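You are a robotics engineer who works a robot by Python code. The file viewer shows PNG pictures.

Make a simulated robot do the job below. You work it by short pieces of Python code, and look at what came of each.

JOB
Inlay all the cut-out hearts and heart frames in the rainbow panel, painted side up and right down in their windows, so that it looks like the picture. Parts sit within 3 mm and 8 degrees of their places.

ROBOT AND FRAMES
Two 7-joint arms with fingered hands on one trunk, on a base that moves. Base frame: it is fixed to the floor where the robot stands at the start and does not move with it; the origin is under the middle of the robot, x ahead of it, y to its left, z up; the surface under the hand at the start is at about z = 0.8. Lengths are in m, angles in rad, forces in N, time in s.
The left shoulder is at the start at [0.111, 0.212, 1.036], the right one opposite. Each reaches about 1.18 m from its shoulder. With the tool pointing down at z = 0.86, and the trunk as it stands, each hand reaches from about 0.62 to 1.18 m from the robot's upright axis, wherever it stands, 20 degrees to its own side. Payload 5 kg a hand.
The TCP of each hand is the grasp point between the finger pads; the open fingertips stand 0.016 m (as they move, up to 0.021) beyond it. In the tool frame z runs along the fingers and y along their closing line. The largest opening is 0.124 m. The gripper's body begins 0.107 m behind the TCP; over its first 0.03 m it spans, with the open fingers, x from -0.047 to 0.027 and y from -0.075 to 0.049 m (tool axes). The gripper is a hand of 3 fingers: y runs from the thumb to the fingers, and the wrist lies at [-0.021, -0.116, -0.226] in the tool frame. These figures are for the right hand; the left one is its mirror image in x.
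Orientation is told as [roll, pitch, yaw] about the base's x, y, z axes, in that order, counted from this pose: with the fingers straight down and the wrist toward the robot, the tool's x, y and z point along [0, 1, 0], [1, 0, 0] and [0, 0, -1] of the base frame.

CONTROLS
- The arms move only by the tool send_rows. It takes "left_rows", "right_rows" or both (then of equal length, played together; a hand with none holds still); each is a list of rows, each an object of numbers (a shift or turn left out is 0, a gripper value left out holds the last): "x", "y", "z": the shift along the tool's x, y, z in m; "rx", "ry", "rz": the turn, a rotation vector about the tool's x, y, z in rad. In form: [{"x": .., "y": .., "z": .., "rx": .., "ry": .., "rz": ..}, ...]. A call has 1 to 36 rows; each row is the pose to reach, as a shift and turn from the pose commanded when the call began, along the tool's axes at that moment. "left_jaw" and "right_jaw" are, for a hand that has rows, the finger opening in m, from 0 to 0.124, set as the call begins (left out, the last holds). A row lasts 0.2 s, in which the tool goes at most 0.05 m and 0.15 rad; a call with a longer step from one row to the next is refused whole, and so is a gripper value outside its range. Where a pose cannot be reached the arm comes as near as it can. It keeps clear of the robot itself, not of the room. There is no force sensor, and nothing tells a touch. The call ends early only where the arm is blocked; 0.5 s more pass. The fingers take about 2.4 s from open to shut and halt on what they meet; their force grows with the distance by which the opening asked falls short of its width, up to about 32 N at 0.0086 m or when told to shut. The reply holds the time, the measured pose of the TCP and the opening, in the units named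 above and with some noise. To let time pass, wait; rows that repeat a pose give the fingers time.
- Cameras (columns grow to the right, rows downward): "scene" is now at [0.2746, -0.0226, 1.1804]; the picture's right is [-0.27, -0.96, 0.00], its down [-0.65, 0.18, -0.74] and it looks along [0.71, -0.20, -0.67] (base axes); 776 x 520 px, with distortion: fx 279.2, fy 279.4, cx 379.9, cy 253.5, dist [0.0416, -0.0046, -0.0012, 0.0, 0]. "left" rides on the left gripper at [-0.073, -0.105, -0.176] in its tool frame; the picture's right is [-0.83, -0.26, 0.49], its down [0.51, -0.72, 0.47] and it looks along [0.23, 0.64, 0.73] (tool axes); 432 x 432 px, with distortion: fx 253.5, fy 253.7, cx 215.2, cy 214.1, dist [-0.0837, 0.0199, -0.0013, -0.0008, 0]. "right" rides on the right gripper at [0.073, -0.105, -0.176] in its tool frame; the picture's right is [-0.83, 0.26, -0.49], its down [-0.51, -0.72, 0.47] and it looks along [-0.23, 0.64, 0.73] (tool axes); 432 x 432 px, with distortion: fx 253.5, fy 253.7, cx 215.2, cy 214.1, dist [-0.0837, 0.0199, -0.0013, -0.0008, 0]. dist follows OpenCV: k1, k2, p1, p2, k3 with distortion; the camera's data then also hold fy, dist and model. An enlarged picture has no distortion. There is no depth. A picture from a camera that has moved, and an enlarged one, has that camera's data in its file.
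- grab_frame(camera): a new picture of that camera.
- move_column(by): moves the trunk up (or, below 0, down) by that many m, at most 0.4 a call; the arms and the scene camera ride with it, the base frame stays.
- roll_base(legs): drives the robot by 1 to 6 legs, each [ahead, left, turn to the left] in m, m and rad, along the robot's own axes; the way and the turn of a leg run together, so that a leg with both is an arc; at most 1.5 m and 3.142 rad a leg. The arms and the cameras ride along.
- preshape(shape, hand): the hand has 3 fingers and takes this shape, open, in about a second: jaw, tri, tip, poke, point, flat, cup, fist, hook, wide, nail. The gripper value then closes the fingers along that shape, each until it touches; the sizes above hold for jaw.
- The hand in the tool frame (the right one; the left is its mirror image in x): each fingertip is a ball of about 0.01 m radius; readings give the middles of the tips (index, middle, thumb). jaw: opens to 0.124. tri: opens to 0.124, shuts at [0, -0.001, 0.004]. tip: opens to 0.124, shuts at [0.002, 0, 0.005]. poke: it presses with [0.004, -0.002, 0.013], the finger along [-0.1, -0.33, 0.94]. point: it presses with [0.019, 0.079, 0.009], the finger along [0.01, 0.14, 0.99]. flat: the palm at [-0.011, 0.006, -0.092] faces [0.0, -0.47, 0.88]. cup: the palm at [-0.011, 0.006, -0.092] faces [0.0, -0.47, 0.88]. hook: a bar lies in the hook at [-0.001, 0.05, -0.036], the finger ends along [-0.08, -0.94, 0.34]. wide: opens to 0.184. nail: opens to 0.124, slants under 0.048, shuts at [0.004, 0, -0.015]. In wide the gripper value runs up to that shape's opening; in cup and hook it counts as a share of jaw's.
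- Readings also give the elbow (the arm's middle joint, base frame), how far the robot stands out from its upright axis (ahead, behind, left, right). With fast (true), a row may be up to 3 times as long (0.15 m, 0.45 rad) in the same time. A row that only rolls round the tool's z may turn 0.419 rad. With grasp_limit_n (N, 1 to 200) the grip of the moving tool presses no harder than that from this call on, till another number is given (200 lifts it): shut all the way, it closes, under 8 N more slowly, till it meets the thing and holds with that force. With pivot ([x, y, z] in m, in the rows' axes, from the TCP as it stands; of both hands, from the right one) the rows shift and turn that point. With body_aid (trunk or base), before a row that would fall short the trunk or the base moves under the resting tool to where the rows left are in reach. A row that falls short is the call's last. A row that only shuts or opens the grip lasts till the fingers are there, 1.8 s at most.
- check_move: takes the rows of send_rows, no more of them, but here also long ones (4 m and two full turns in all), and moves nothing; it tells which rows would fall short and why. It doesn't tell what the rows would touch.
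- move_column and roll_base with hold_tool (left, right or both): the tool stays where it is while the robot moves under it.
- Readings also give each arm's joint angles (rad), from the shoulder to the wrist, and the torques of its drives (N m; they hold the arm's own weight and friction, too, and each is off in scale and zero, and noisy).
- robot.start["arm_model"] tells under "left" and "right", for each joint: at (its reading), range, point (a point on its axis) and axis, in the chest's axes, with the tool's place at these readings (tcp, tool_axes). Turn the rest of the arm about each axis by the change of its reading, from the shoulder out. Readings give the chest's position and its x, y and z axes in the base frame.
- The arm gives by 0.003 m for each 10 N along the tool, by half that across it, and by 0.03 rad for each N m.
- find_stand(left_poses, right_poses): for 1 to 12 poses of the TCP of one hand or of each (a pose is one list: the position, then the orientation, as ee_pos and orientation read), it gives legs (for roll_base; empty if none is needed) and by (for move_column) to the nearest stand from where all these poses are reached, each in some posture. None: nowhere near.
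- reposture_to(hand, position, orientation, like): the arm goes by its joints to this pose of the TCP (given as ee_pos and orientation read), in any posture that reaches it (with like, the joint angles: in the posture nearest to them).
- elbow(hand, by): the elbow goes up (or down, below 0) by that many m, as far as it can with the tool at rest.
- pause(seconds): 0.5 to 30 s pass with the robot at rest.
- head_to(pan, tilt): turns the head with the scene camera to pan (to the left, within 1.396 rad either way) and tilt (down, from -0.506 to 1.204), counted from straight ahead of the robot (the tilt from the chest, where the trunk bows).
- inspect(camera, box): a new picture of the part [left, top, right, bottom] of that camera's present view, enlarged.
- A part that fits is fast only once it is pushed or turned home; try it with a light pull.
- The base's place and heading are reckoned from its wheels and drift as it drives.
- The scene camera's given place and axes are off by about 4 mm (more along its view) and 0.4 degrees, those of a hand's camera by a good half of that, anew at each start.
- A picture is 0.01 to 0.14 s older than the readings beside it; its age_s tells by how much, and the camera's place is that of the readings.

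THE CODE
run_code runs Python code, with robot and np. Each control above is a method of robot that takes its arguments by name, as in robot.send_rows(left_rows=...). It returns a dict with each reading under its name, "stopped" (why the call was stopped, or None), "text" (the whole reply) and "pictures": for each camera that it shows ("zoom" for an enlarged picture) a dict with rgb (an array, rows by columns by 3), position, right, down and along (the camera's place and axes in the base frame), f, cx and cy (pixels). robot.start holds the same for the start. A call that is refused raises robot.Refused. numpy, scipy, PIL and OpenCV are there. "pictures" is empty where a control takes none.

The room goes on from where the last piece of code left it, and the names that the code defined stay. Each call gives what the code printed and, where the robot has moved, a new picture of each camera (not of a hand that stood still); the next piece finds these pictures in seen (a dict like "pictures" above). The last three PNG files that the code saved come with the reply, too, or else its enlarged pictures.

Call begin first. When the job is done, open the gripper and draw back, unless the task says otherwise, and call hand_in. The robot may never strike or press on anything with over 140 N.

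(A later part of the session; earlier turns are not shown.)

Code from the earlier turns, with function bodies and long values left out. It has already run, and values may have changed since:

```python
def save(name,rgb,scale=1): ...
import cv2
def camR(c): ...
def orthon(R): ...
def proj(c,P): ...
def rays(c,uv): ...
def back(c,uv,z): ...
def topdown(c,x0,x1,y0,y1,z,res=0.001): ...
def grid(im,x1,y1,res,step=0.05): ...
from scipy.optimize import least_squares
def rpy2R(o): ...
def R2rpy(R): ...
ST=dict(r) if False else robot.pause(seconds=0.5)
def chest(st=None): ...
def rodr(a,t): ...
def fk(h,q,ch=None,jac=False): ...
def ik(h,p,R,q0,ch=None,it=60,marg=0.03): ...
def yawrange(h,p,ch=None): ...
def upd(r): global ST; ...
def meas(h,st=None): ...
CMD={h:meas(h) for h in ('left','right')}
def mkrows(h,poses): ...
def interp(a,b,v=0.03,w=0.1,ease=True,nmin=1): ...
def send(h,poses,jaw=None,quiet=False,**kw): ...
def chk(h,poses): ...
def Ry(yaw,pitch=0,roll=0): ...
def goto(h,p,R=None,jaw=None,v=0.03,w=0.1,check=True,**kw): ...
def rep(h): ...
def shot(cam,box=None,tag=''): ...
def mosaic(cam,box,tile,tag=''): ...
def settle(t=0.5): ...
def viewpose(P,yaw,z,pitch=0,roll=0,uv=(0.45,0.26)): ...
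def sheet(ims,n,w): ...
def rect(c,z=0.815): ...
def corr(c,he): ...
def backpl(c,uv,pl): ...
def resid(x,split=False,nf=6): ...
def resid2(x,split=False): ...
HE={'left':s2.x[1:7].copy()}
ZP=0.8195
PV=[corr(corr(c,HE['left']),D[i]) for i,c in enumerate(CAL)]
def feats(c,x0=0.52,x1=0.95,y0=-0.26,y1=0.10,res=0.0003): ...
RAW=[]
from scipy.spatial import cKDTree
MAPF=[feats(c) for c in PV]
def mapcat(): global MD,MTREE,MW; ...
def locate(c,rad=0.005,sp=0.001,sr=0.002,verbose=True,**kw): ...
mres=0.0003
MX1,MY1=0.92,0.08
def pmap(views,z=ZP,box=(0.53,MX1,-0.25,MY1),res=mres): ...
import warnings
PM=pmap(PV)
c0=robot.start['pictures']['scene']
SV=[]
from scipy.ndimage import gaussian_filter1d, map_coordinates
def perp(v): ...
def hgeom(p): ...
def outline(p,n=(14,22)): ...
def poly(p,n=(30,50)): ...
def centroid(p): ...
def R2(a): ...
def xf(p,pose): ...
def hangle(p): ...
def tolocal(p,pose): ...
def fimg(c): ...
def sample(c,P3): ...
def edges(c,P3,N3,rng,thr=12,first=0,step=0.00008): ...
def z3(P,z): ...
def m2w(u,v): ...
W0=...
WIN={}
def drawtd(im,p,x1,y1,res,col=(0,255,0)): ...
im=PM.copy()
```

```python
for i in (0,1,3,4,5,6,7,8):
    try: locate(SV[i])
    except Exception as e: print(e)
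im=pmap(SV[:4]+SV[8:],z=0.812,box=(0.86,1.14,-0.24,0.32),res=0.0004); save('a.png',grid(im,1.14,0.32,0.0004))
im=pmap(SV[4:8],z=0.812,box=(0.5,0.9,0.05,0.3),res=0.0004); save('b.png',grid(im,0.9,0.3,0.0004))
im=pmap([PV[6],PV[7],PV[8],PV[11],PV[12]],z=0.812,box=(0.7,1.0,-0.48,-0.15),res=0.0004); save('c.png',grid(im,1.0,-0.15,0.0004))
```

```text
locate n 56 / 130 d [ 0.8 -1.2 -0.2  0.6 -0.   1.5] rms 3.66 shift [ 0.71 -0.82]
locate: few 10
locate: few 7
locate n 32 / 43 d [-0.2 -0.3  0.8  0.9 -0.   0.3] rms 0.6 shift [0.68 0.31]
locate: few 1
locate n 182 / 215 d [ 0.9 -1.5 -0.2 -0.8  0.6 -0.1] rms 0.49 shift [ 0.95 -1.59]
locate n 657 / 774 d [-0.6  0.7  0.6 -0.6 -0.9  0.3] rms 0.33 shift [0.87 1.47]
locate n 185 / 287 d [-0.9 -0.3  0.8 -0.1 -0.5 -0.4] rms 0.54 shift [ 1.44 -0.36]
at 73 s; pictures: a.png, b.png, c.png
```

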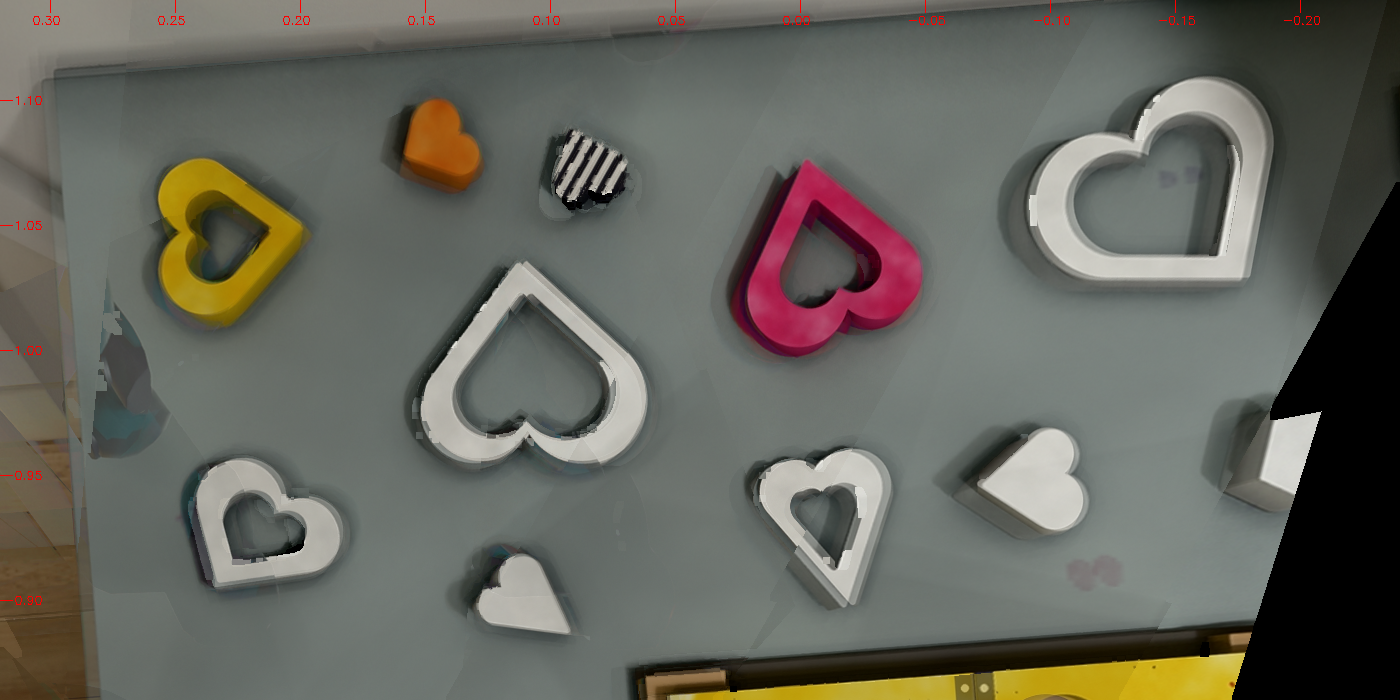

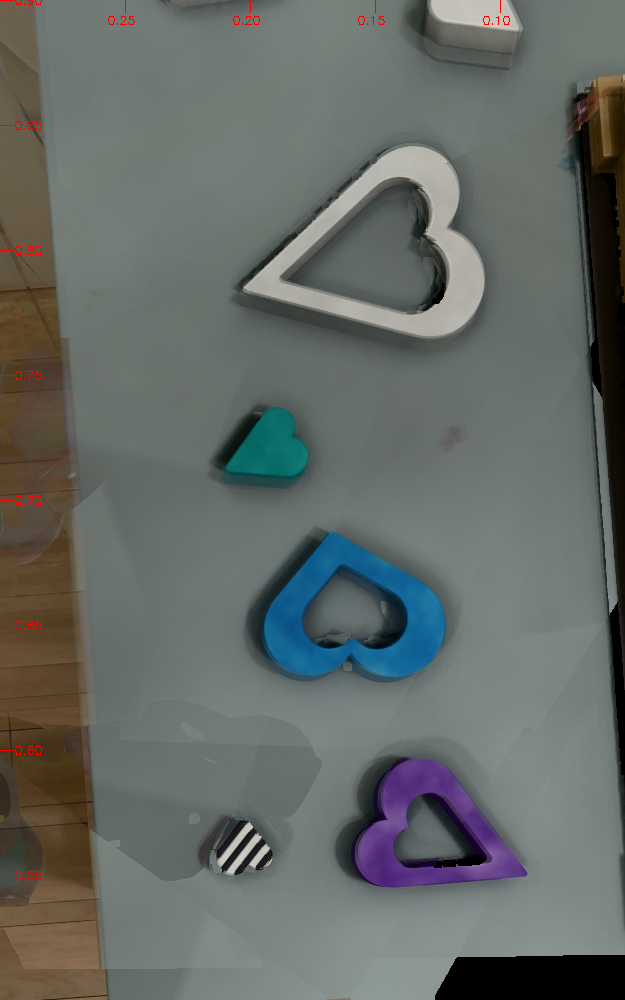

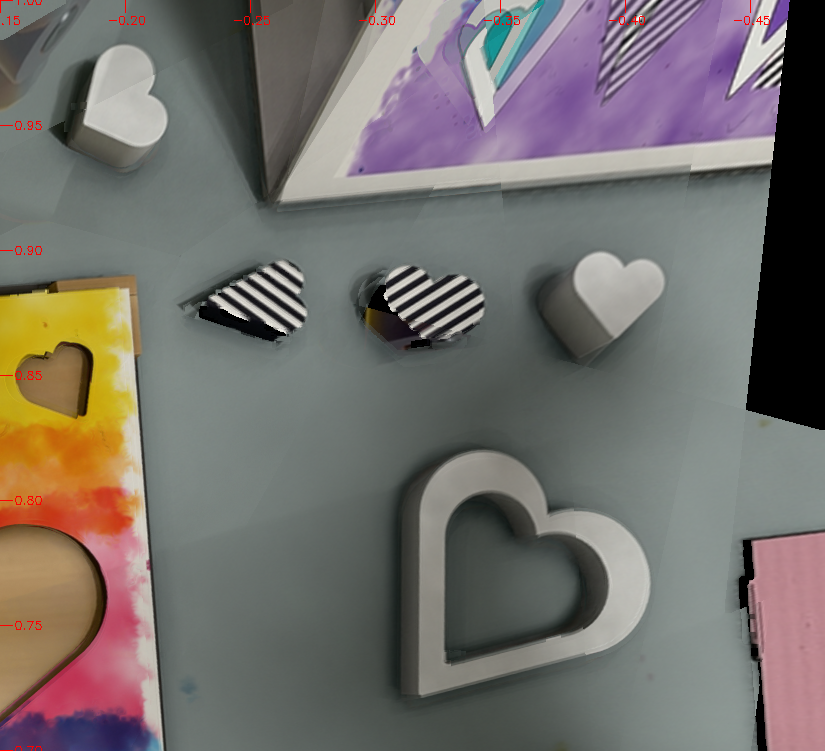

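```python
def shrink(p,d):
    q=np.array(p,float); q[2]-=d; q[5]-=d; q[8]=max(q[8]-d,0); return q
def scaled(p,s):
    q=np.array(p,float); c=centroid(p)
    for i in (0,3,6): q[i:i+2]=c+(q[i:i+2]-c)*s
    q[[2,5]]*=s; q[8]=0; return q
def from_clicks(w,tip,cleft):
    b=shrink(WIN[w],0.0012); t=b[6:8]; cl=hgeom(b)[-1]
    s=np.linalg.norm(tip-cleft)/np.linalg.norm(t-cl); a=np.arctan2(*(cleft-tip)[::-1])-np.arctan2(*(cl-t)[::-1])
    q=b.copy()
    for i in (0,3,6): q[i:i+2]=tip+s*R2(a)@(b[i:i+2]-t)
    q[[2,5]]*=s; return q
A_=lambda u,v: np.array([1.14-v*0.0004,0.32-u*0.0004]); B_=lambda u,v: np.array([0.9-v*0.0004,0.3-u*0.0004]); C_=lambda u,v: np.array([1.0-v*0.0004,-0.15-u*0.0004])
CL={'Y1':(A_,303,235,175,230),'O1':(A_,403,158,461,131),'S1':(A_,572,130,597,192),'P1':(A_,807,161,845,313),'B0':(A_,1245,278,1137,137),'Y0':(A_,523,262,527,437),
'O0':(A_,213,586,285,497),'V2':(A_,570,633,495,587),'T0':(A_,850,603,815,462),'P2':(A_,977,483,1073,475),
'V0':(B_,243,291,451,228),'T1':(B_,224,470,293,436),'B1':(B_,333,533,352,655),'V1':(B_,527,875,378,818),'S3':(B_,218,873,260,842),
'B2':(C_,84,122,148,93),'S4':(C_,205,302,297,295),'S2':(C_,420,335,437,282),'Y2':(C_,611,340,626,267),'P0':(C_,419,694,548,513)}
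wname=lambda k: k if k[0]=='S' else k[0]
PI={k:from_clicks(wname(k),f(a,b),f(c,d)) for k,(f,a,b,c,d) in CL.items()}
def inview(c,P3,m=5):
    uv=proj(c,P3); H,W=c['rgb'].shape[:2]
    if not((uv[:,0]>m)&(uv[:,0]<W-m)&(uv[:,1]>m)&(uv[:,1]<H-m)).all(): return False
    if (c['rgb'][uv[:,1].astype(int),uv[:,0].astype(int)].max(1)==0).any(): return False
    xn=(uv[:,0]-c['cx'])/c['f']; yn=(uv[:,1]-c['cy'])/c['f']
    return not ((xn<0.2)&(yn>0.25)&(yn<0.72)|(xn<0.03)).any()
def crop(c,P3,m=25,w=300):
    uv=proj(c,P3); lo=uv.min(0)-m; hi=uv.max(0)+m; ce=(lo+hi)/2; hw=(hi-lo).max()/2; s=w/(2*hw)
    M=np.array([[s,0,w/2-s*ce[0]],[0,s,w/2-s*ce[1]]])
    d={k:v for k,v in c.items() if k!='F'}; d['rgb']=cv2.warpAffine(c['rgb'],M,(w,w),flags=cv2.INTER_CUBIC)
    d['f']=c['f']*s; d['cx']=s*c['cx']+M[0,2]; d['cy']=s*c['cy']+M[1,2]
    if 'fy' in c: d['fy']=c['fy']*s
    return d
def draw(c,P3,col=(0,255,0),closed=True):
    cv2.polylines(c['rgb'],[(proj(c,P3)*16).round().astype(np.int32)],closed,col,1,cv2.LINE_AA,4)
def fit_top(c,p,z,free=True,rngs=(0.003,0.002,0.001,0.0005),thr=12,first=0):
    for rng in rngs:
        P,Nn=outline(p); off,good,g=edges(c,z3(P,z),z3(Nn,0),rng,thr=thr,first=first); E=P+Nn*off[:,None]
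        c0=centroid(p); l=tolocal(p,np.r_[c0,0])
        mk=(lambda x: np.r_[x,p[8]]) if free else (lambda x: xf(l,x))
        def f(x):
            Q,M=outline(mk(x)); return (((E-Q)*M).sum(1))[good]*1000
        s=least_squares(f,p[:8] if free else np.r_[c0,0],x_scale=0.001,loss='cauchy',f_scale=max(0.1,rng*200)); p=mk(s.x)
    return p,(np.abs(s.fun)<0.2).sum()/len(P)
k='P2'; ims=[]
for c in PV+SV:
    if inview(c,z3(poly(PI[k]),0.812)):
        d=crop(c,z3(poly(PI[k]),0.812)); draw(d,z3(poly(PI[k]),0.814)); draw(d,z3(poly(PI[k]),0.8),(255,0,0)); ims.append(d['rgb'])
save('a.png',sheet(ims,5,300))
```

```text
at 73 s; pictures: a.png
```

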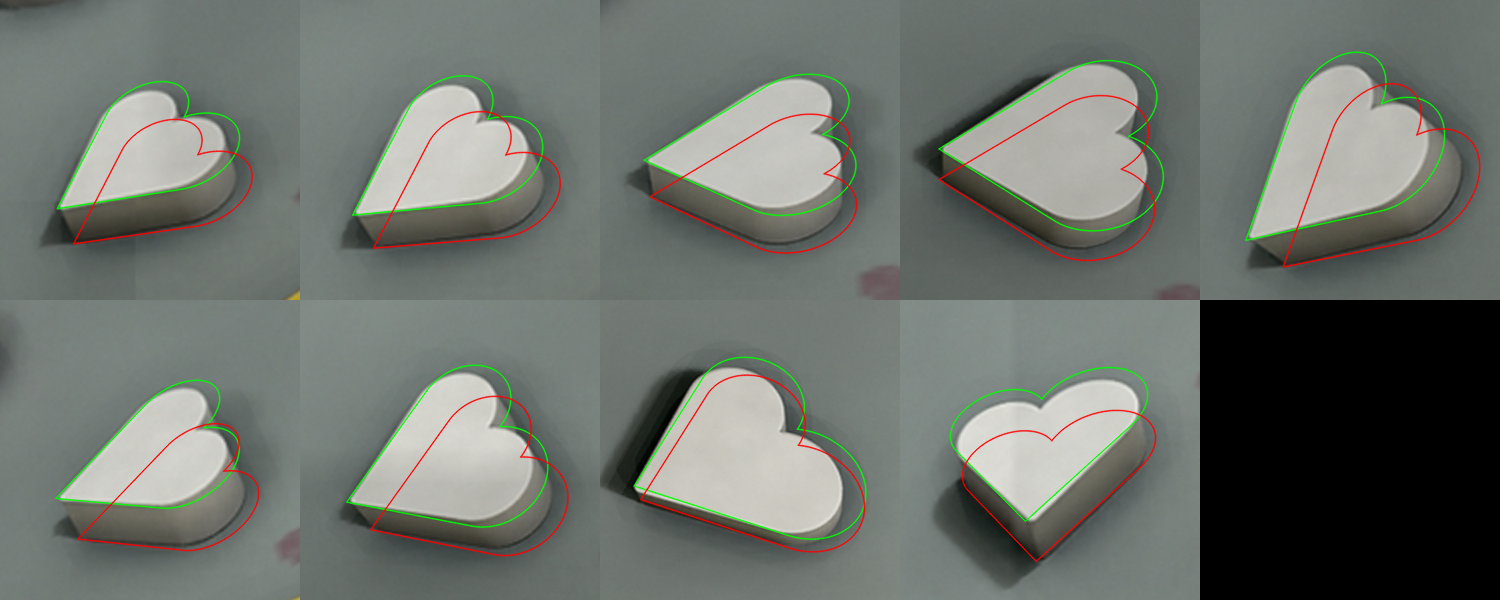

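```python
def facing(c,P3,N3):
    d=c['position']-P3; return (d*N3).sum(1)/d[:,2]   # tan of the wall's visibility
def coarse(c,p,z,scales=(0.85,1.06),sh=0.004,da=0.15,res=0.0003,extra=None,n=4000):
    ce=centroid(p); R=np.linalg.norm(poly(p)-ce,axis=1).max()*1.15+sh+0.004
    im=topdown(c,ce[0]-R,ce[0]+R,ce[1]-R,ce[1]+R,z,res).astype(np.float32)
    P,Nn=outline(p)
    if extra is not None:
        P2,N2=outline(extra); P=np.r_[P,P2]; Nn=np.r_[Nn,N2]
    P=P-ce; rs=np.random.RandomState(0)
    best=np.array([[0,0,0,np.mean(scales)]]); sp=np.array([sh,sh,da,(scales[1]-scales[0])/2])
    for sig,f in ((2.5,1),(1.6,0.3),(1.0,0.12),(0.8,0.04)):
        b=cv2.GaussianBlur(im,(0,0),sig); gx=-cv2.Sobel(b,-1,0,1)/8*sig; gy=-cv2.Sobel(b,-1,1,0)/8*sig
        X=best[rs.randint(len(best),size=n)]+rs.uniform(-1,1,(n,4))*sp*f; X[:len(best)]=best
        X[:,3]=X[:,3].clip(*scales)
        cs,sn=np.cos(X[:,2:3]),np.sin(X[:,2:3])
        px=X[:,3:4]*(cs*P[:,0]-sn*P[:,1])+X[:,0:1]; py=X[:,3:4]*(sn*P[:,0]+cs*P[:,1])+X[:,1:2]
        nx=cs*Nn[:,0]-sn*Nn[:,1]; ny=sn*Nn[:,0]+cs*Nn[:,1]
        u=((R-py)/res).astype(np.float32); v=((R-px)/res).astype(np.float32)
        a=cv2.remap(gx,u,v,cv2.INTER_LINEAR); bb=cv2.remap(gy,u,v,cv2.INTER_LINEAR)
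        gn=np.linalg.norm(a*nx[...,None]+bb*ny[...,None],axis=2); gt=np.linalg.norm(-a*ny[...,None]+bb*nx[...,None],axis=2)
        sc=np.sqrt(np.maximum(gn-0.7*gt,0)).mean(1); o=np.argsort(-sc); best=X[o[:12]]
    x=best[0]
    def ap(p):
        q=np.array(p,float)
        for i in (0,3,6): q[i:i+2]=ce+x[:2]+x[3]*R2(x[2])@(q[i:i+2]-ce)
        q[[2,5]]*=x[3]; return q
    return (ap(p),sc[o[0]]) if extra is None else (ap(p),ap(extra),sc[o[0]])
def views_of(p,L): return [c for c in L if inview(c,z3(poly(p),0.812))]
def steep(c,p): 
    d=c['position']-np.r_[centroid(p),0.81]; return d[2]/np.linalg.norm(d)
ALL=PV+SV; ims=[]; PF={}
for k,p in PI.items():
    vs=sorted(views_of(p,ALL),key=lambda c:-steep(c,p))
    if not vs: print(k,'none'); continue
    c=vs[0]; q,sc=coarse(c,p,0.812); q,fr=fit_top(c,q,0.812,rngs=(0.001,0.0006,0.0005)); PF[k]=(q,c)
    print(k,len(vs),round(steep(c,p),2),round(fr,2),(tolocal(q,np.r_[centroid(q),hangle(q)])*1000).round(1))
    d=crop(c,z3(poly(q),0.812)); draw(d,z3(poly(q),0.812)); cv2.putText(d['rgb'],k,(5,20),0,0.7,(255,0,0),2); ims.append(d['rgb'])
save('a.png',sheet(ims,5,300))
```

```text
Y1 3 0.86 0.99 [  6.1  12.9  18.2   6.1 -15.8  15.8 -35.   -1.8   0. ]
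O1 5 0.87 1.0 [  2.3   6.3   9.8   2.3  -9.1   8.3 -16.1   3.2   0. ]
S1 2 0.62 0.39 [  3.3   5.9   9.3   3.3  -7.8   7.7 -18.2  -1.3   0. ]
P1 3 0.88 0.94 [  8.7  17.6  18.    8.7 -15.1  20.4 -44.    2.7   0. ]
B0 4 0.68 0.96 [  6.7  22.5  29.1   6.7 -24.7  26.4 -48.2 -10.3   0. ]
Y0 5 0.97 1.0 [  8.6  18.4  25.7   8.6 -22.5  22.4 -49.6  -2.7   0. ]
O0 3 0.78 1.0 [  4.1  11.5  17.8   4.1 -16.5  15.2 -29.6   5.6   0. ]
V2 7 0.99 0.97 [  6.    8.5   7.8   6.   -5.9   9.2 -24.4  -1.7   0. ]
T0 7 0.96 1.0 [  9.5  13.8  13.1   9.5  -9.8  14.7 -39.1  -4.    0. ]
P2 9 0.97 1.0 [  5.   10.   10.5   5.   -8.8  11.7 -25.3   1.7   0. ]
V0 3 0.91 1.0 [ 14.8  20.7  19.2  14.8 -14.8  22.5 -60.1  -3.6   0. ]
T1 3 0.98 0.96 [  5.2   7.4   7.1   5.2  -5.5   7.9 -21.4  -2.    0. ]
B1 3 0.97 1.0 [  4.7  15.8  20.5   4.7 -17.4  18.5 -33.9  -7.3   0. ]
V1 1 0.93 1.0 [ 10.4  14.7  13.5  10.4 -10.3  15.9 -42.3  -2.7   0. ]
S3 none
B2 4 0.8 1.0 [  2.7   9.1  11.9   2.7 -10.1  10.7 -19.6  -4.1   0. ]
S4 6 0.86 0.71 [  7.7   5.5   8.2   7.7  -7.7   7.4 -27.    2.2   0. ]
S2 2 0.68 0.58 [  1.4  10.8  10.5   1.4  -8.1  12.2 -16.   -0.7   0. ]
Y2 2 0.59 0.83 [  3.5   7.1  10.7   3.5  -9.5   9.  -20.4  -0.4   0. ]
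P0 1 0.66 0.93 [ 12.3  24.8  25.6  12.3 -21.4  28.8 -62.2   3.8   0. ]
at 73 s; pictures: a.png
```

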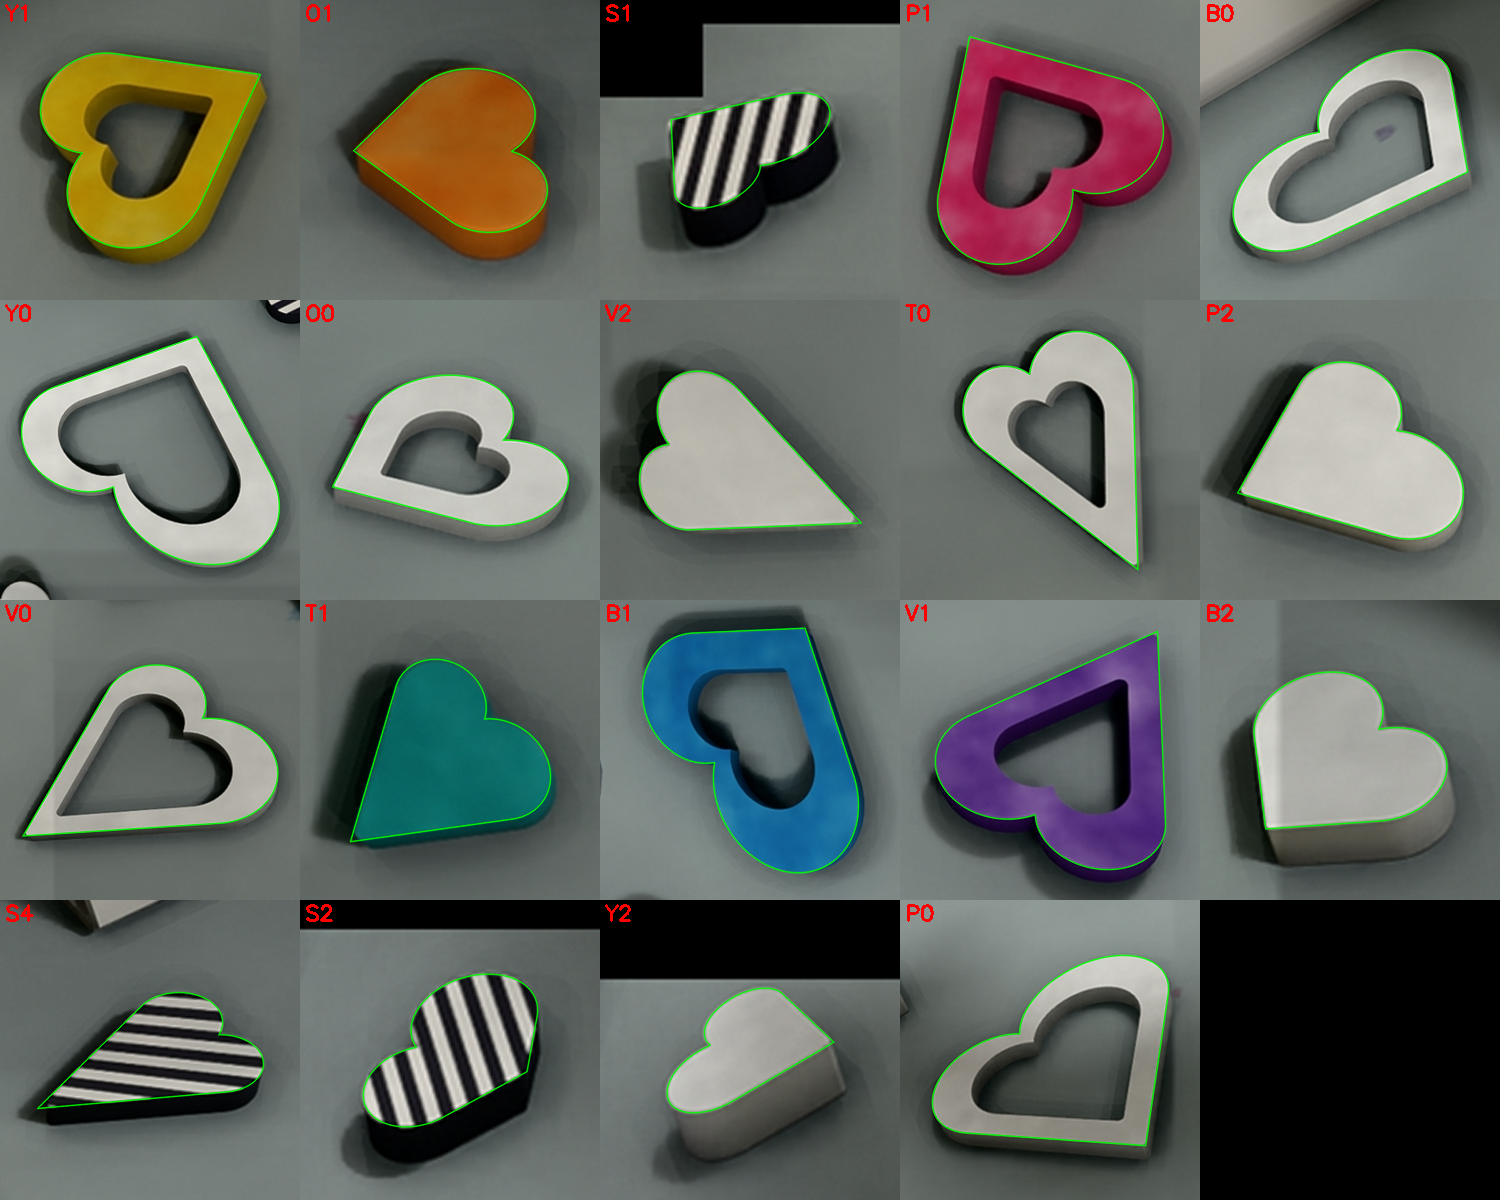

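```python
ALL=PV+[locate(c,verbose=False) if i in (6,7,8) else c for i,c in enumerate(SV)]
for c in PV: c['located']=True
def slide(p,c,z0,z1):
    q=np.array(p,float); cp=c['position']; s=(cp[2]-z1)/(cp[2]-z0)
    for i in (0,3,6): q[i:i+2]=cp[:2]+(q[i:i+2]-cp[:2])*s
    q[[2,5]]*=s; return q
def bottom_z(c,p,zt,zs,sign=1):
    P,Nn=outline(p); Nn=Nn*sign; f=facing(c,z3(P,zt),z3(Nn,0)); m=f>0.25
    if m.sum()<8: return None
    P3=np.stack([z3(P[m],z) for z in zs],1); v,ok=sample(c,P3)
    g=np.linalg.norm(gaussian_filter1d(v,2,axis=1,order=1),axis=2); sc=np.sqrt(g).mean(0)
    return zs[sc.argmax()]
OBS={}
for k,(q,c) in PF.items():
    vs=views_of(q,ALL); ob=[]
    zg={'0':0.808,'1':0.811,'2':0.814}[k[1]] if k[0]!='S' else 0.811
    q0=slide(q,c,0.812,zg)
    for v in vs:
        r_,sc=coarse(v,q0,zg,scales=(0.99,1.01),sh=0.003,da=0.03,n=500); r_,fr=fit_top(v,r_,zg,free=False,rngs=(0.0008,0.0005))
        if fr<0.4: continue
        zb=bottom_z(v,r_,zg,np.arange(zg-0.02,zg-0.005,0.0001))
        ob.append((v,r_,zb,fr))
    if not ob: continue
    A=[];b=[]
    for v,r_,zb,fr in ob:
        ce=centroid(r_); d=(ce-v['position'][:2])/(zg-v['position'][2]); w=1/0.15 if v.get('located') else 1/1.0
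        A+=[[w,0,-d[0]*w],[0,w,-d[1]*w]]; b+=[ce[0]*w,ce[1]*w]
    A=np.array(A);b=np.array(b); x=np.linalg.lstsq(A,b,rcond=None)[0]; sd=np.sqrt(np.diag(np.linalg.pinv(A.T@A)))
    th=[round((zg-o[2])*1000,1) for o in ob if o[2]]
    print(k,len(ob),'ztop %.4f +- %.1f'%(zg+x[2],sd[2]),'thick',th)
    OBS[k]=(ob,zg)
```

```text
Y1 3 ztop 0.8108 +- 1.5 thick [np.float64(10.8), np.float64(10.9), np.float64(10.6)]
O1 5 ztop 0.8100 +- 0.5 thick [np.float64(10.8), np.float64(10.9), np.float64(11.0), np.float64(10.7), np.float64(10.9)]
P1 3 ztop 0.8114 +- 1.0 thick [np.float64(10.7), np.float64(10.8), np.float64(10.7)]
B0 5 ztop 0.8077 +- 0.1 thick [np.float64(7.6), np.float64(7.8), np.float64(7.7), np.float64(7.6), np.float64(7.9)]
Y0 5 ztop 0.8076 +- 0.2 thick [np.float64(7.8), np.float64(7.8), np.float64(8.0), np.float64(7.8)]
O0 4 ztop 0.8085 +- 0.8 thick [np.float64(7.8), np.float64(7.9), np.float64(7.7)]
V2 7 ztop 0.8134 +- 0.1 thick [np.float64(12.4), np.float64(13.0), np.float64(14.2), np.float64(14.1), np.float64(13.8)]
T0 7 ztop 0.8075 +- 0.1 thick [np.float64(9.3), np.float64(7.8), np.float64(7.8), np.float64(7.9), np.float64(7.7), np.float64(10.4)]
P2 9 ztop 0.8134 +- 0.1 thick [np.float64(14.2), np.float64(14.2), np.float64(12.6), np.float64(14.0), np.float64(14.0), np.float64(14.3), np.float64(14.3), np.float64(14.1)]
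V0 4 ztop 0.8075 +- 0.2 thick [np.float64(7.8), np.float64(8.0), np.float64(7.9)]
T1 3 ztop 0.8128 +- 1.3 thick [np.float64(11.1), np.float64(10.7)]
B1 3 ztop 0.8103 +- 0.6 thick [np.float64(10.7), np.float64(10.9)]
V1 1 ztop 0.7801 +- 0.1 thick [np.float64(10.7)]
B2 4 ztop 0.8135 +- 0.3 thick [np.float64(14.3), np.float64(14.1), np.float64(14.0), np.float64(14.1)]
S4 6 ztop 0.8095 +- 0.2 thick [np.float64(9.4), np.float64(9.4), np.float64(9.3), np.float64(9.3), np.float64(9.5), np.float64(9.4)]
S2 2 ztop 0.8093 +- 0.9 thick [np.float64(9.5), np.float64(9.6)]
Y2 2 ztop 0.8135 +- 0.5 thick [np.float64(12.6), np.float64(12.5)]
P0 1 ztop 1.1806 +- 0.1 thick [np.float64(7.7)]
at 73 s; pictures: none, as the robot has not moved
```

```python
ZT=0.7997
for k in ('Y','P','B','V','O'):
    o=[]
    for c in PV:
        if inview(c,z3(poly(WIN[k]),ZP)):
            zb=bottom_z(c,WIN[k],ZP,np.arange(ZP-0.009,ZP-0.002,0.0001),sign=-1)
            if zb: o.append(round(float(ZP-zb)*1000,1))
    print(k,o)
TH={k:({'0':0.008,'1':0.011,'2':0.014}[k[1]] if k[0]!='S' else 0.0095) for k in PI}
SH={};HOLE={};POSE={}
for k,(q,c) in PF.items():
    zt=ZT+TH[k]-0.0001
    q0=slide(q,c,0.812,zt); q0,fr=fit_top(c,q0,zt,rngs=(0.0005,0.0005))
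    pose=np.r_[centroid(q0),hangle(q0)]; SH[k]=tolocal(q0,pose); POSE[k]=pose
    s='%s %s'%(k,(SH[k]*1000).round(2)[[0,1,2,4,5,6,7]])
    if k[1]=='0' or (k[1]=='1' and k[0] in 'YPBV'):
        sc={'0':0.72 if k[0] in 'YPBV' else 0.57,'1':0.6}[k[1]]
        h=scaled(q0,sc); h[8]=0.001
        h,_=coarse(c,h,zt,scales=(0.93,1.07),sh=0.003,da=0.03); h,fr=fit_top(c,h,zt,rngs=(0.001,0.0006,0.0005),first=-1)
        HOLE[k]=tolocal(h,pose); s+='\n    hole %s in part %s %.2f'%((tolocal(h,np.r_[centroid(h),hangle(h)])*1000).round(2)[[0,1,2,4,5,6,7]],(centroid(HOLE[k])*1000).round(2),fr)
    print(s)
goto('left',[0.62,0.12,1.0],Ry(-90))
r=upd(robot.preshape(shape='nail',hand='left')); print(r['text'])
```

```text
Y [3.6, 3.6, 3.7, 3.7, 3.6, 3.8]
P [3.7, 3.7, 3.6, 3.7, 3.7, 3.8, 3.8, 3.5]
B [3.9, 3.7, 3.8, 3.8]
V [6.9, 3.8, 3.7]
O [3.7, 3.7, 3.7, 3.7, 3.5, 3.6, 3.7, 3.6, 3.8, 3.7]
Y1 [  6.07  12.95  18.24 -15.86  15.91 -35.09  -1.79]
    hole [  3.49   7.51  10.85  -9.07   9.57 -19.28  -1.05] in part [-1.42 -0.03] 1.00
O1 [  2.27   6.31   9.81  -9.16   8.3  -16.21   3.18]
S1 [  3.25   5.75   9.55  -7.55   7.91 -18.58  -1.75]
P1 [  8.75  17.62  18.13 -15.17  20.45 -44.13   2.72]
    hole [  5.     9.99  10.86  -8.7   12.14 -24.34   1.58] in part [-2.08 -0.14] 0.99
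B0 [  6.8   22.78  29.49 -25.02  26.77 -48.87 -10.43]
    hole [  4.76  15.99  21.07 -17.56  19.16 -33.5   -7.26] in part [-0.87  0.26] 0.94
Y0 [  8.76  18.63  26.02 -22.79  22.68 -50.22  -2.69]
    hole [  6.13  13.04  18.68 -15.94  16.34 -34.37  -1.86] in part [-1.4   0.03] 1.00
O0 [  4.19  11.67  18.07 -16.74  15.37 -29.94   5.64]
    hole [  2.26   6.32  10.23  -9.01   8.78 -15.52   2.94] in part [-1.01 -0.39] 1.00
V2 [  5.95   8.41   7.79  -5.86   9.15 -24.27  -1.67]
T0 [  9.61  13.94  13.24  -9.92  14.93 -39.58  -4.11]
    hole [  5.21   7.56   7.6   -5.31   8.55 -20.24  -2.2 ] in part [-2.4   0.38] 1.00
P2 [  4.99   9.91  10.43  -8.73  11.65 -25.22   1.74]
V0 [ 15.02  20.95  19.5  -14.96  22.78 -60.85  -3.62]
    hole [ 10.55  14.73  14.09 -10.4   16.45 -41.41  -2.62] in part [-2.41  0.22] 1.00
T1 [  5.27   7.46   7.17  -5.55   7.96 -21.46  -1.98]
B1 [  4.75  15.86  20.55 -17.52  18.59 -34.03  -7.29]
    hole [  2.71   9.03  12.28 -10.03  11.12 -18.89  -4.  ] in part [-0.88  0.16] 1.00
V1 [ 10.48  14.71  13.59 -10.39  15.93 -42.48  -2.68]
    hole [  6.03   8.44   8.28  -5.9    9.65 -23.22  -1.58] in part [-2.45  0.21] 1.00
B2 [  2.72   9.05  11.8  -10.04  10.66 -19.53  -4.05]
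S4 [  7.78   5.54   8.27  -7.78   7.45 -27.28   2.26]
S2 [  1.4   10.79  10.67  -8.23  12.28 -16.11  -0.75]
Y2 [  3.53   7.08  10.63  -9.47   8.92 -20.3   -0.3 ]
P0 [ 12.51  25.14  25.97 -21.75  29.2  -63.1    3.88]
    hole [  8.88  17.65  18.54 -15.28  20.84 -43.39   2.77] in part [-2.12 -0.19] 0.97
time_s: 76.8
left_ee_pos: [0.6211, 0.1204, 1.0004]
left_orientation: [0.001, 0.001, -1.569]
left_grip_width: 0.1165
left_shape: nail
left_fingertips: [[-0.0003, 0.0702, 0.0037], [0.0128, -0.0041, -0.0514], [0.0005, -0.0723, 0.0021]]
left_joint angles: [2.452, 0.976, -1.417, 1.986, 2.135, -1.257, -0.529]
left_joint torques: [45.64, -4.05, 18.01, -4.86, 0.36, 0.64, 0.2]
left_elbow: [0.3952, 0.5889, 1.1105]
right_ee_pos: [0.6794, -0.5, 1.0309]
right_orientation: [0.001, 0.0, 0.001]
right_grip_width: 0.1237
right_shape: jaw
right_fingertips: [[0.0087, 0.0708, 0.0039], [-0.0158, 0.072, 0.0047], [0.0004, -0.0723, 0.0021]]
right_joint angles: [1.813, 1.381, -0.595, 1.909, -1.759, 1.543, -2.702]
right_joint torques: [23.39, 13.73, 15.61, -1.86, -0.16, -1.17, 0.11]
right_elbow: [0.2211, -0.6782, 1.0218]
trunk travel left (down, up): [-0.231, 0.333]
robot x, y, heading: [-0.0024, -0.0028, -0.001]
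stands out: [0.776, 0.302, 0.672, 0.762]
chest position: [0.0933, 0.0006, 1.0527]
chest axes: [[0.7835, 0.0, -0.6214], [0.0, 1.0, 0.0], [0.6214, 0.0, 0.7835]]
head pan, tilt: [-0.272, 0.738]
at 77 s; pictures: scene, left
```

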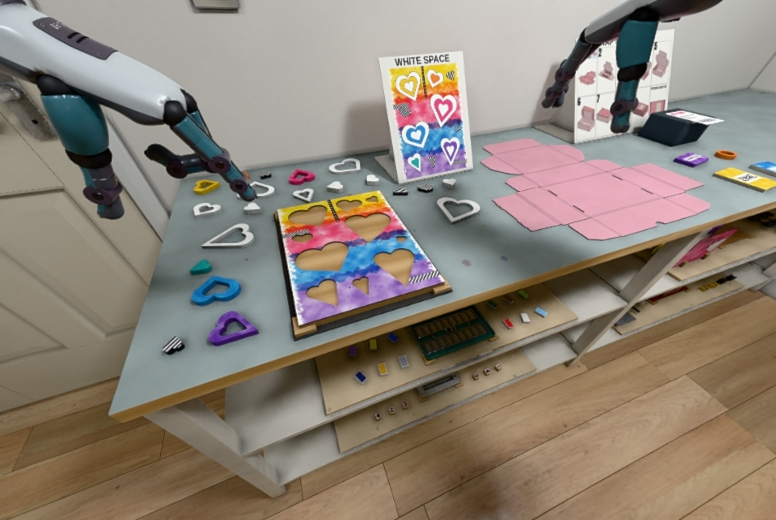

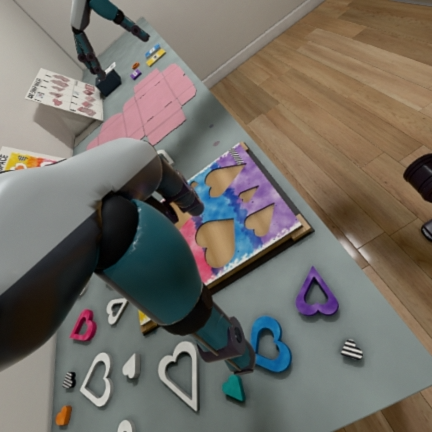

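```python
def grip(h,w,n=1,**kw):
    return send(h,[CMD[h]]*n,jaw=w,**kw)
def look(cam,P,half,tag=''):
    c0=robot.grab_frame(camera=cam)['pictures'][cam]
    uv=proj(c0,np.array(P)); d=(np.array(P)-c0['position'])@c0['along']; hp=half/d*c0['f']
    H,W=c0['rgb'].shape[:2]; hx=hp*W/H
    box=[max(0,uv[0]-hx),max(0,uv[1]-hp),min(W,uv[0]+hx),min(H,uv[1]+hp)]
    z=dict(robot.inspect(camera=cam,box=[int(round(b)) for b in box])['pictures']['zoom']); z['cam']=cam
    z['st']={k:v for k,v in ST.items() if k not in('pictures','text')}
    return corr(z,HE[cam]) if cam in HE else z
goto('left',[0.62,-0.03,1.0],Ry(-90)); upd(robot.head_to(pan=0,tilt=0.6))
ims=[];ims2=[]
for w in (0.06,0.04,0.025,0.012):
    grip('left',w,3); print(w,ST['left_grip_width'],ST['left_fingertips'])
    p,R=meas('left'); c=look('scene',p+[0,0,0.012],0.04); ims.append(c['rgb'])
    c=look('left',p,0.05); ims2.append(c['rgb'])
save('a.png',sheet(ims,2,700)); save('b.png',sheet(ims2,4,400))
```

```text
0.06 0.0594 [[-0.0008, 0.0384, -0.005], [0.0129, -0.0045, -0.0574], [-0.0009, -0.0411, -0.0059]]
0.04 0.0401 [[-0.005, 0.0303, -0.0143], [0.0129, -0.0045, -0.0574], [-0.0034, -0.0312, -0.0163]]
0.025 0.0256 [[-0.0052, 0.0221, -0.0149], [0.0129, -0.0045, -0.0574], [-0.0033, -0.0241, -0.0167]]
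0.012 0.012 [[-0.0065, 0.0165, -0.0139], [0.0129, -0.0045, -0.0574], [-0.0032, -0.0168, -0.0165]]
at 89 s; pictures: scene, left, a.png, b.png
```

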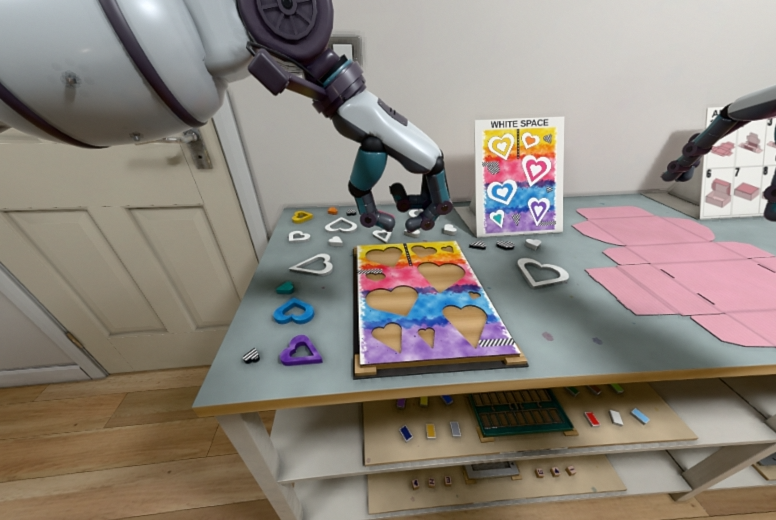

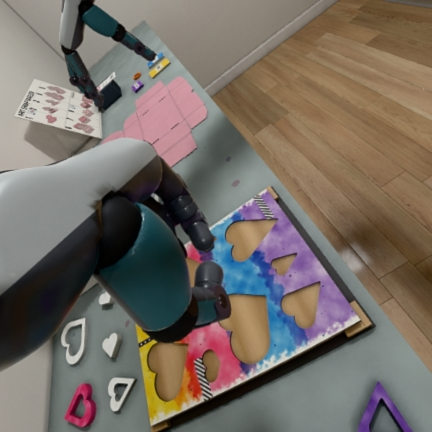

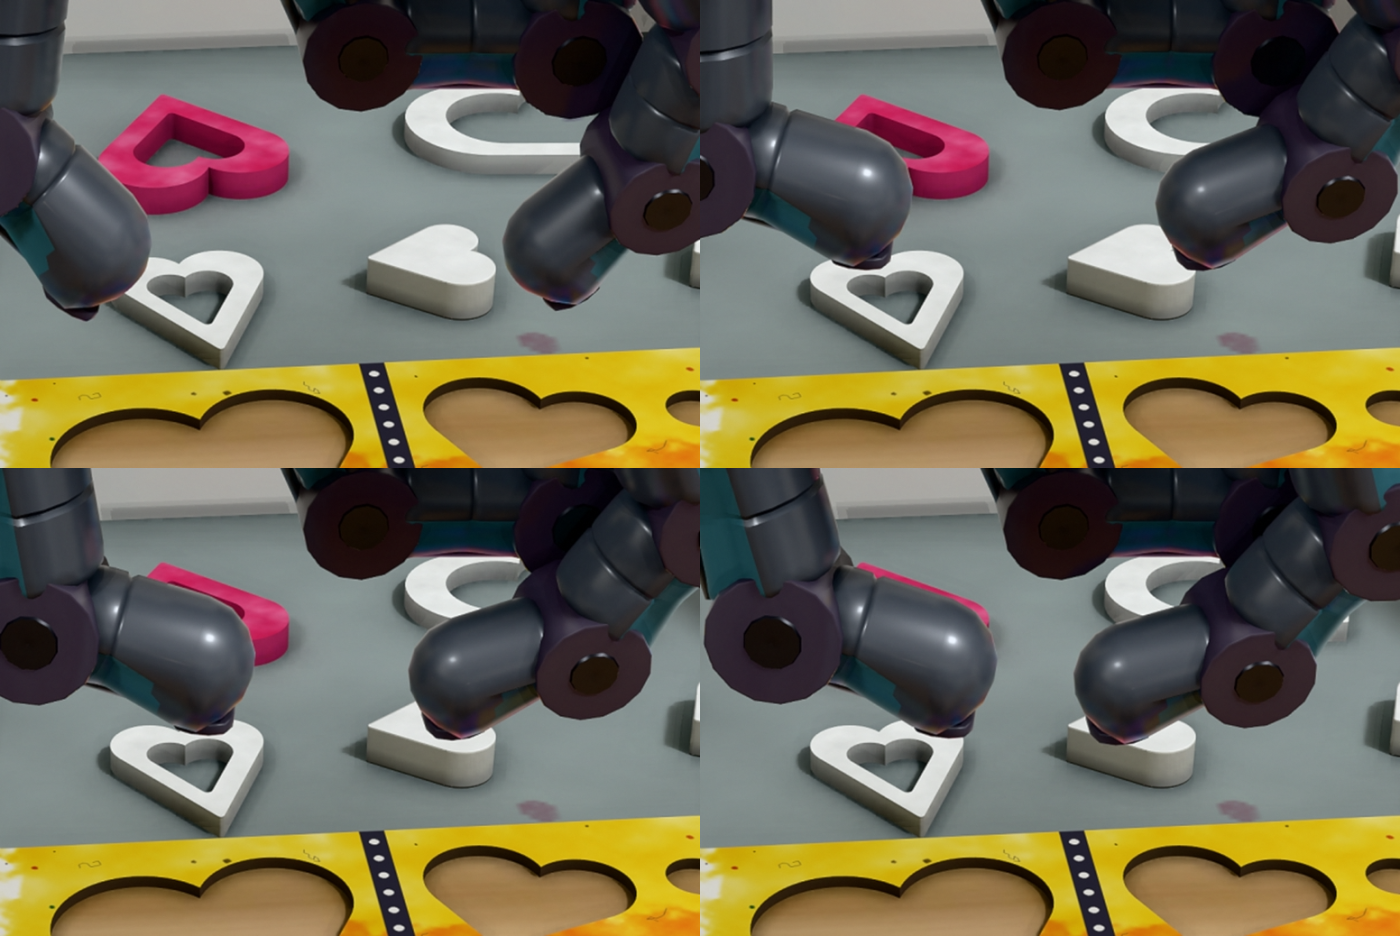

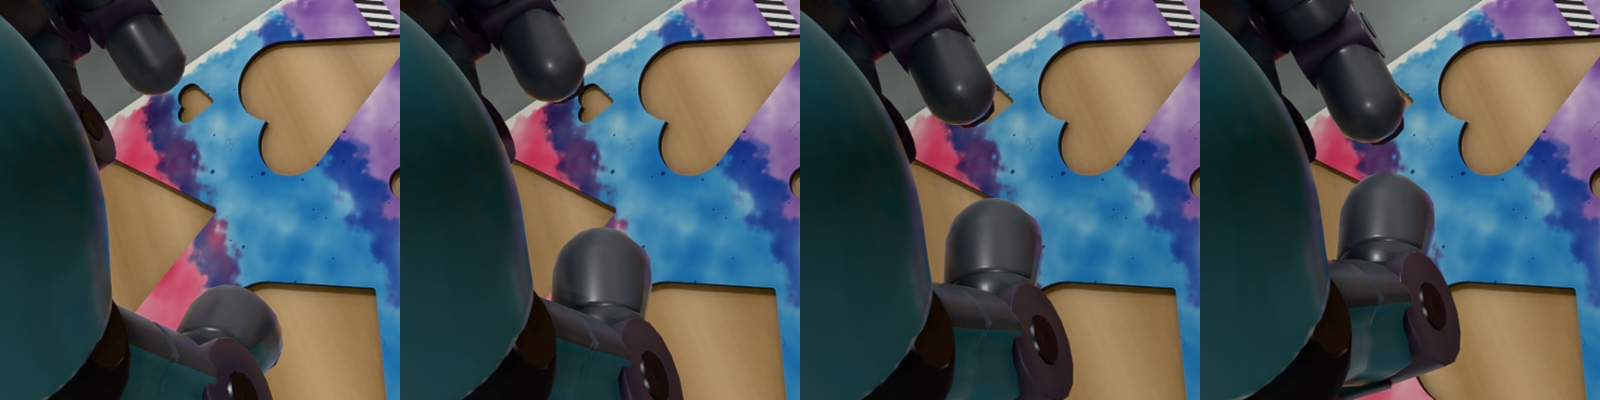

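```python
TAB={}; ims=[];ims2=[]
for shp in ('jaw','tri','tip'):
    upd(robot.preshape(shape=shp,hand='left')); TAB[shp]=[]
    for w in (0.12,0.10,0.085,0.07,0.055,0.04,0.03,0.02,0.01):
        grip('left',w,3); print(shp,w,ST['left_grip_width'],ST['left_fingertips']); TAB[shp].append((w,np.array(ST['left_fingertips'])))
        if w in (0.085,0.03):
            p,R=meas('left'); c=look('scene',p+[0,0,0.005],0.05); ims.append(c['rgb'])
            c=look('left',p,0.07); ims2.append(c['rgb'])
save('a.png',sheet(ims,2,600)); save('b.png',sheet(ims2,2,400))
```

```text
jaw 0.12 0.117 [[-0.0077, 0.0667, 0.0045], [0.0146, 0.0703, 0.0053], [-0.0001, -0.0699, 0.0024]]
jaw 0.1 0.1017 [[-0.0081, 0.0592, 0.0047], [0.015, 0.0597, 0.0047], [0.0005, -0.06, 0.004]]
jaw 0.085 0.0867 [[-0.0086, 0.052, 0.0052], [0.0146, 0.0514, 0.0059], [-0.0005, -0.0531, 0.0044]]
jaw 0.07 0.0722 [[-0.0081, 0.045, 0.0053], [0.0161, 0.0454, 0.0046], [0.0006, -0.0468, 0.0047]]
jaw 0.055 0.0548 [[-0.0088, 0.0368, 0.0053], [0.016, 0.0372, 0.0052], [-0.0001, -0.0373, 0.0046]]
jaw 0.04 0.0389 [[-0.0094, 0.029, 0.0054], [0.0156, 0.0298, 0.0052], [0.0002, -0.0308, 0.0044]]
jaw 0.03 0.0306 [[-0.0097, 0.024, 0.0047], [0.015, 0.0253, 0.0054], [-0.0001, -0.0235, 0.0026]]
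jaw 0.02 0.0178 [[-0.0079, 0.0178, 0.0053], [0.0145, 0.0187, 0.0058], [0.0, -0.018, 0.0029]]
jaw 0.01 0.0103 [[-0.0084, 0.0147, 0.0043], [0.0143, 0.0141, 0.0048], [-0.0001, -0.0148, 0.003]]
tri 0.12 0.1177 [[-0.0128, 0.068, 0.0044], [0.0121, 0.0706, 0.0052], [0.0001, -0.071, 0.0032]]
tri 0.1 0.0999 [[-0.0121, 0.0582, 0.0048], [0.0114, 0.0607, 0.0053], [-0.0006, -0.0603, 0.0047]]
tri 0.085 0.0853 [[-0.012, 0.052, 0.0057], [0.0116, 0.0523, 0.005], [0.0001, -0.0528, 0.0041]]
tri 0.07 0.0694 [[-0.0127, 0.0441, 0.0043], [0.013, 0.0447, 0.0053], [-0.0002, -0.045, 0.0033]]
tri 0.055 0.0548 [[-0.0114, 0.0365, 0.0039], [0.0122, 0.0376, 0.0054], [-0.0002, -0.0387, 0.002]]
tri 0.04 0.0403 [[-0.012, 0.0291, 0.0053], [0.0119, 0.03, 0.0038], [0.0003, -0.0312, 0.003]]
tri 0.03 0.0286 [[-0.0116, 0.0244, 0.0053], [0.0121, 0.0237, 0.0043], [0.0, -0.0249, 0.0029]]
tri 0.02 0.0193 [[-0.0133, 0.0184, 0.0053], [0.0114, 0.0192, 0.0052], [-0.0002, -0.0212, 0.0038]]
tri 0.01 0.0082 [[-0.0119, 0.0139, 0.0059], [0.012, 0.0143, 0.0053], [-0.0008, -0.0152, 0.0041]]
tip 0.12 0.1096 [[0.0001, 0.0689, 0.0033], [0.0123, -0.0036, -0.056], [-0.0002, -0.0704, 0.002]]
tip 0.1 0.0971 [[-0.0003, 0.0594, 0.0049], [0.0123, -0.0036, -0.056], [0.0, -0.0609, 0.003]]
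tip 0.085 0.083 [[-0.0001, 0.0523, 0.0049], [0.0124, -0.0045, -0.0572], [-0.0002, -0.054, 0.0031]]
tip 0.07 0.0696 [[0.0, 0.045, 0.0054], [0.0124, -0.0045, -0.0572], [0.0001, -0.0453, 0.0031]]
tip 0.055 0.0527 [[0.0006, 0.0365, 0.0048], [0.013, -0.0049, -0.0564], [-0.0002, -0.0382, 0.0026]]
tip 0.04 0.0403 [[-0.0011, 0.0295, 0.0048], [0.013, -0.0049, -0.0564], [-0.0005, -0.0319, 0.0032]]
tip 0.03 0.0297 [[-0.0007, 0.0248, 0.0052], [0.013, -0.0049, -0.0564], [0.0007, -0.0264, 0.005]]
tip 0.02 0.0209 [[-0.0021, 0.0186, 0.0049], [0.013, -0.0049, -0.0564], [0.0009, -0.0215, 0.0028]]
tip 0.01 0.0104 [[-0.0025, 0.0122, 0.0047], [0.0134, -0.0049, -0.0565], [-0.0002, -0.014, 0.0031]]
at 128 s; pictures: scene, a.png, b.png
```

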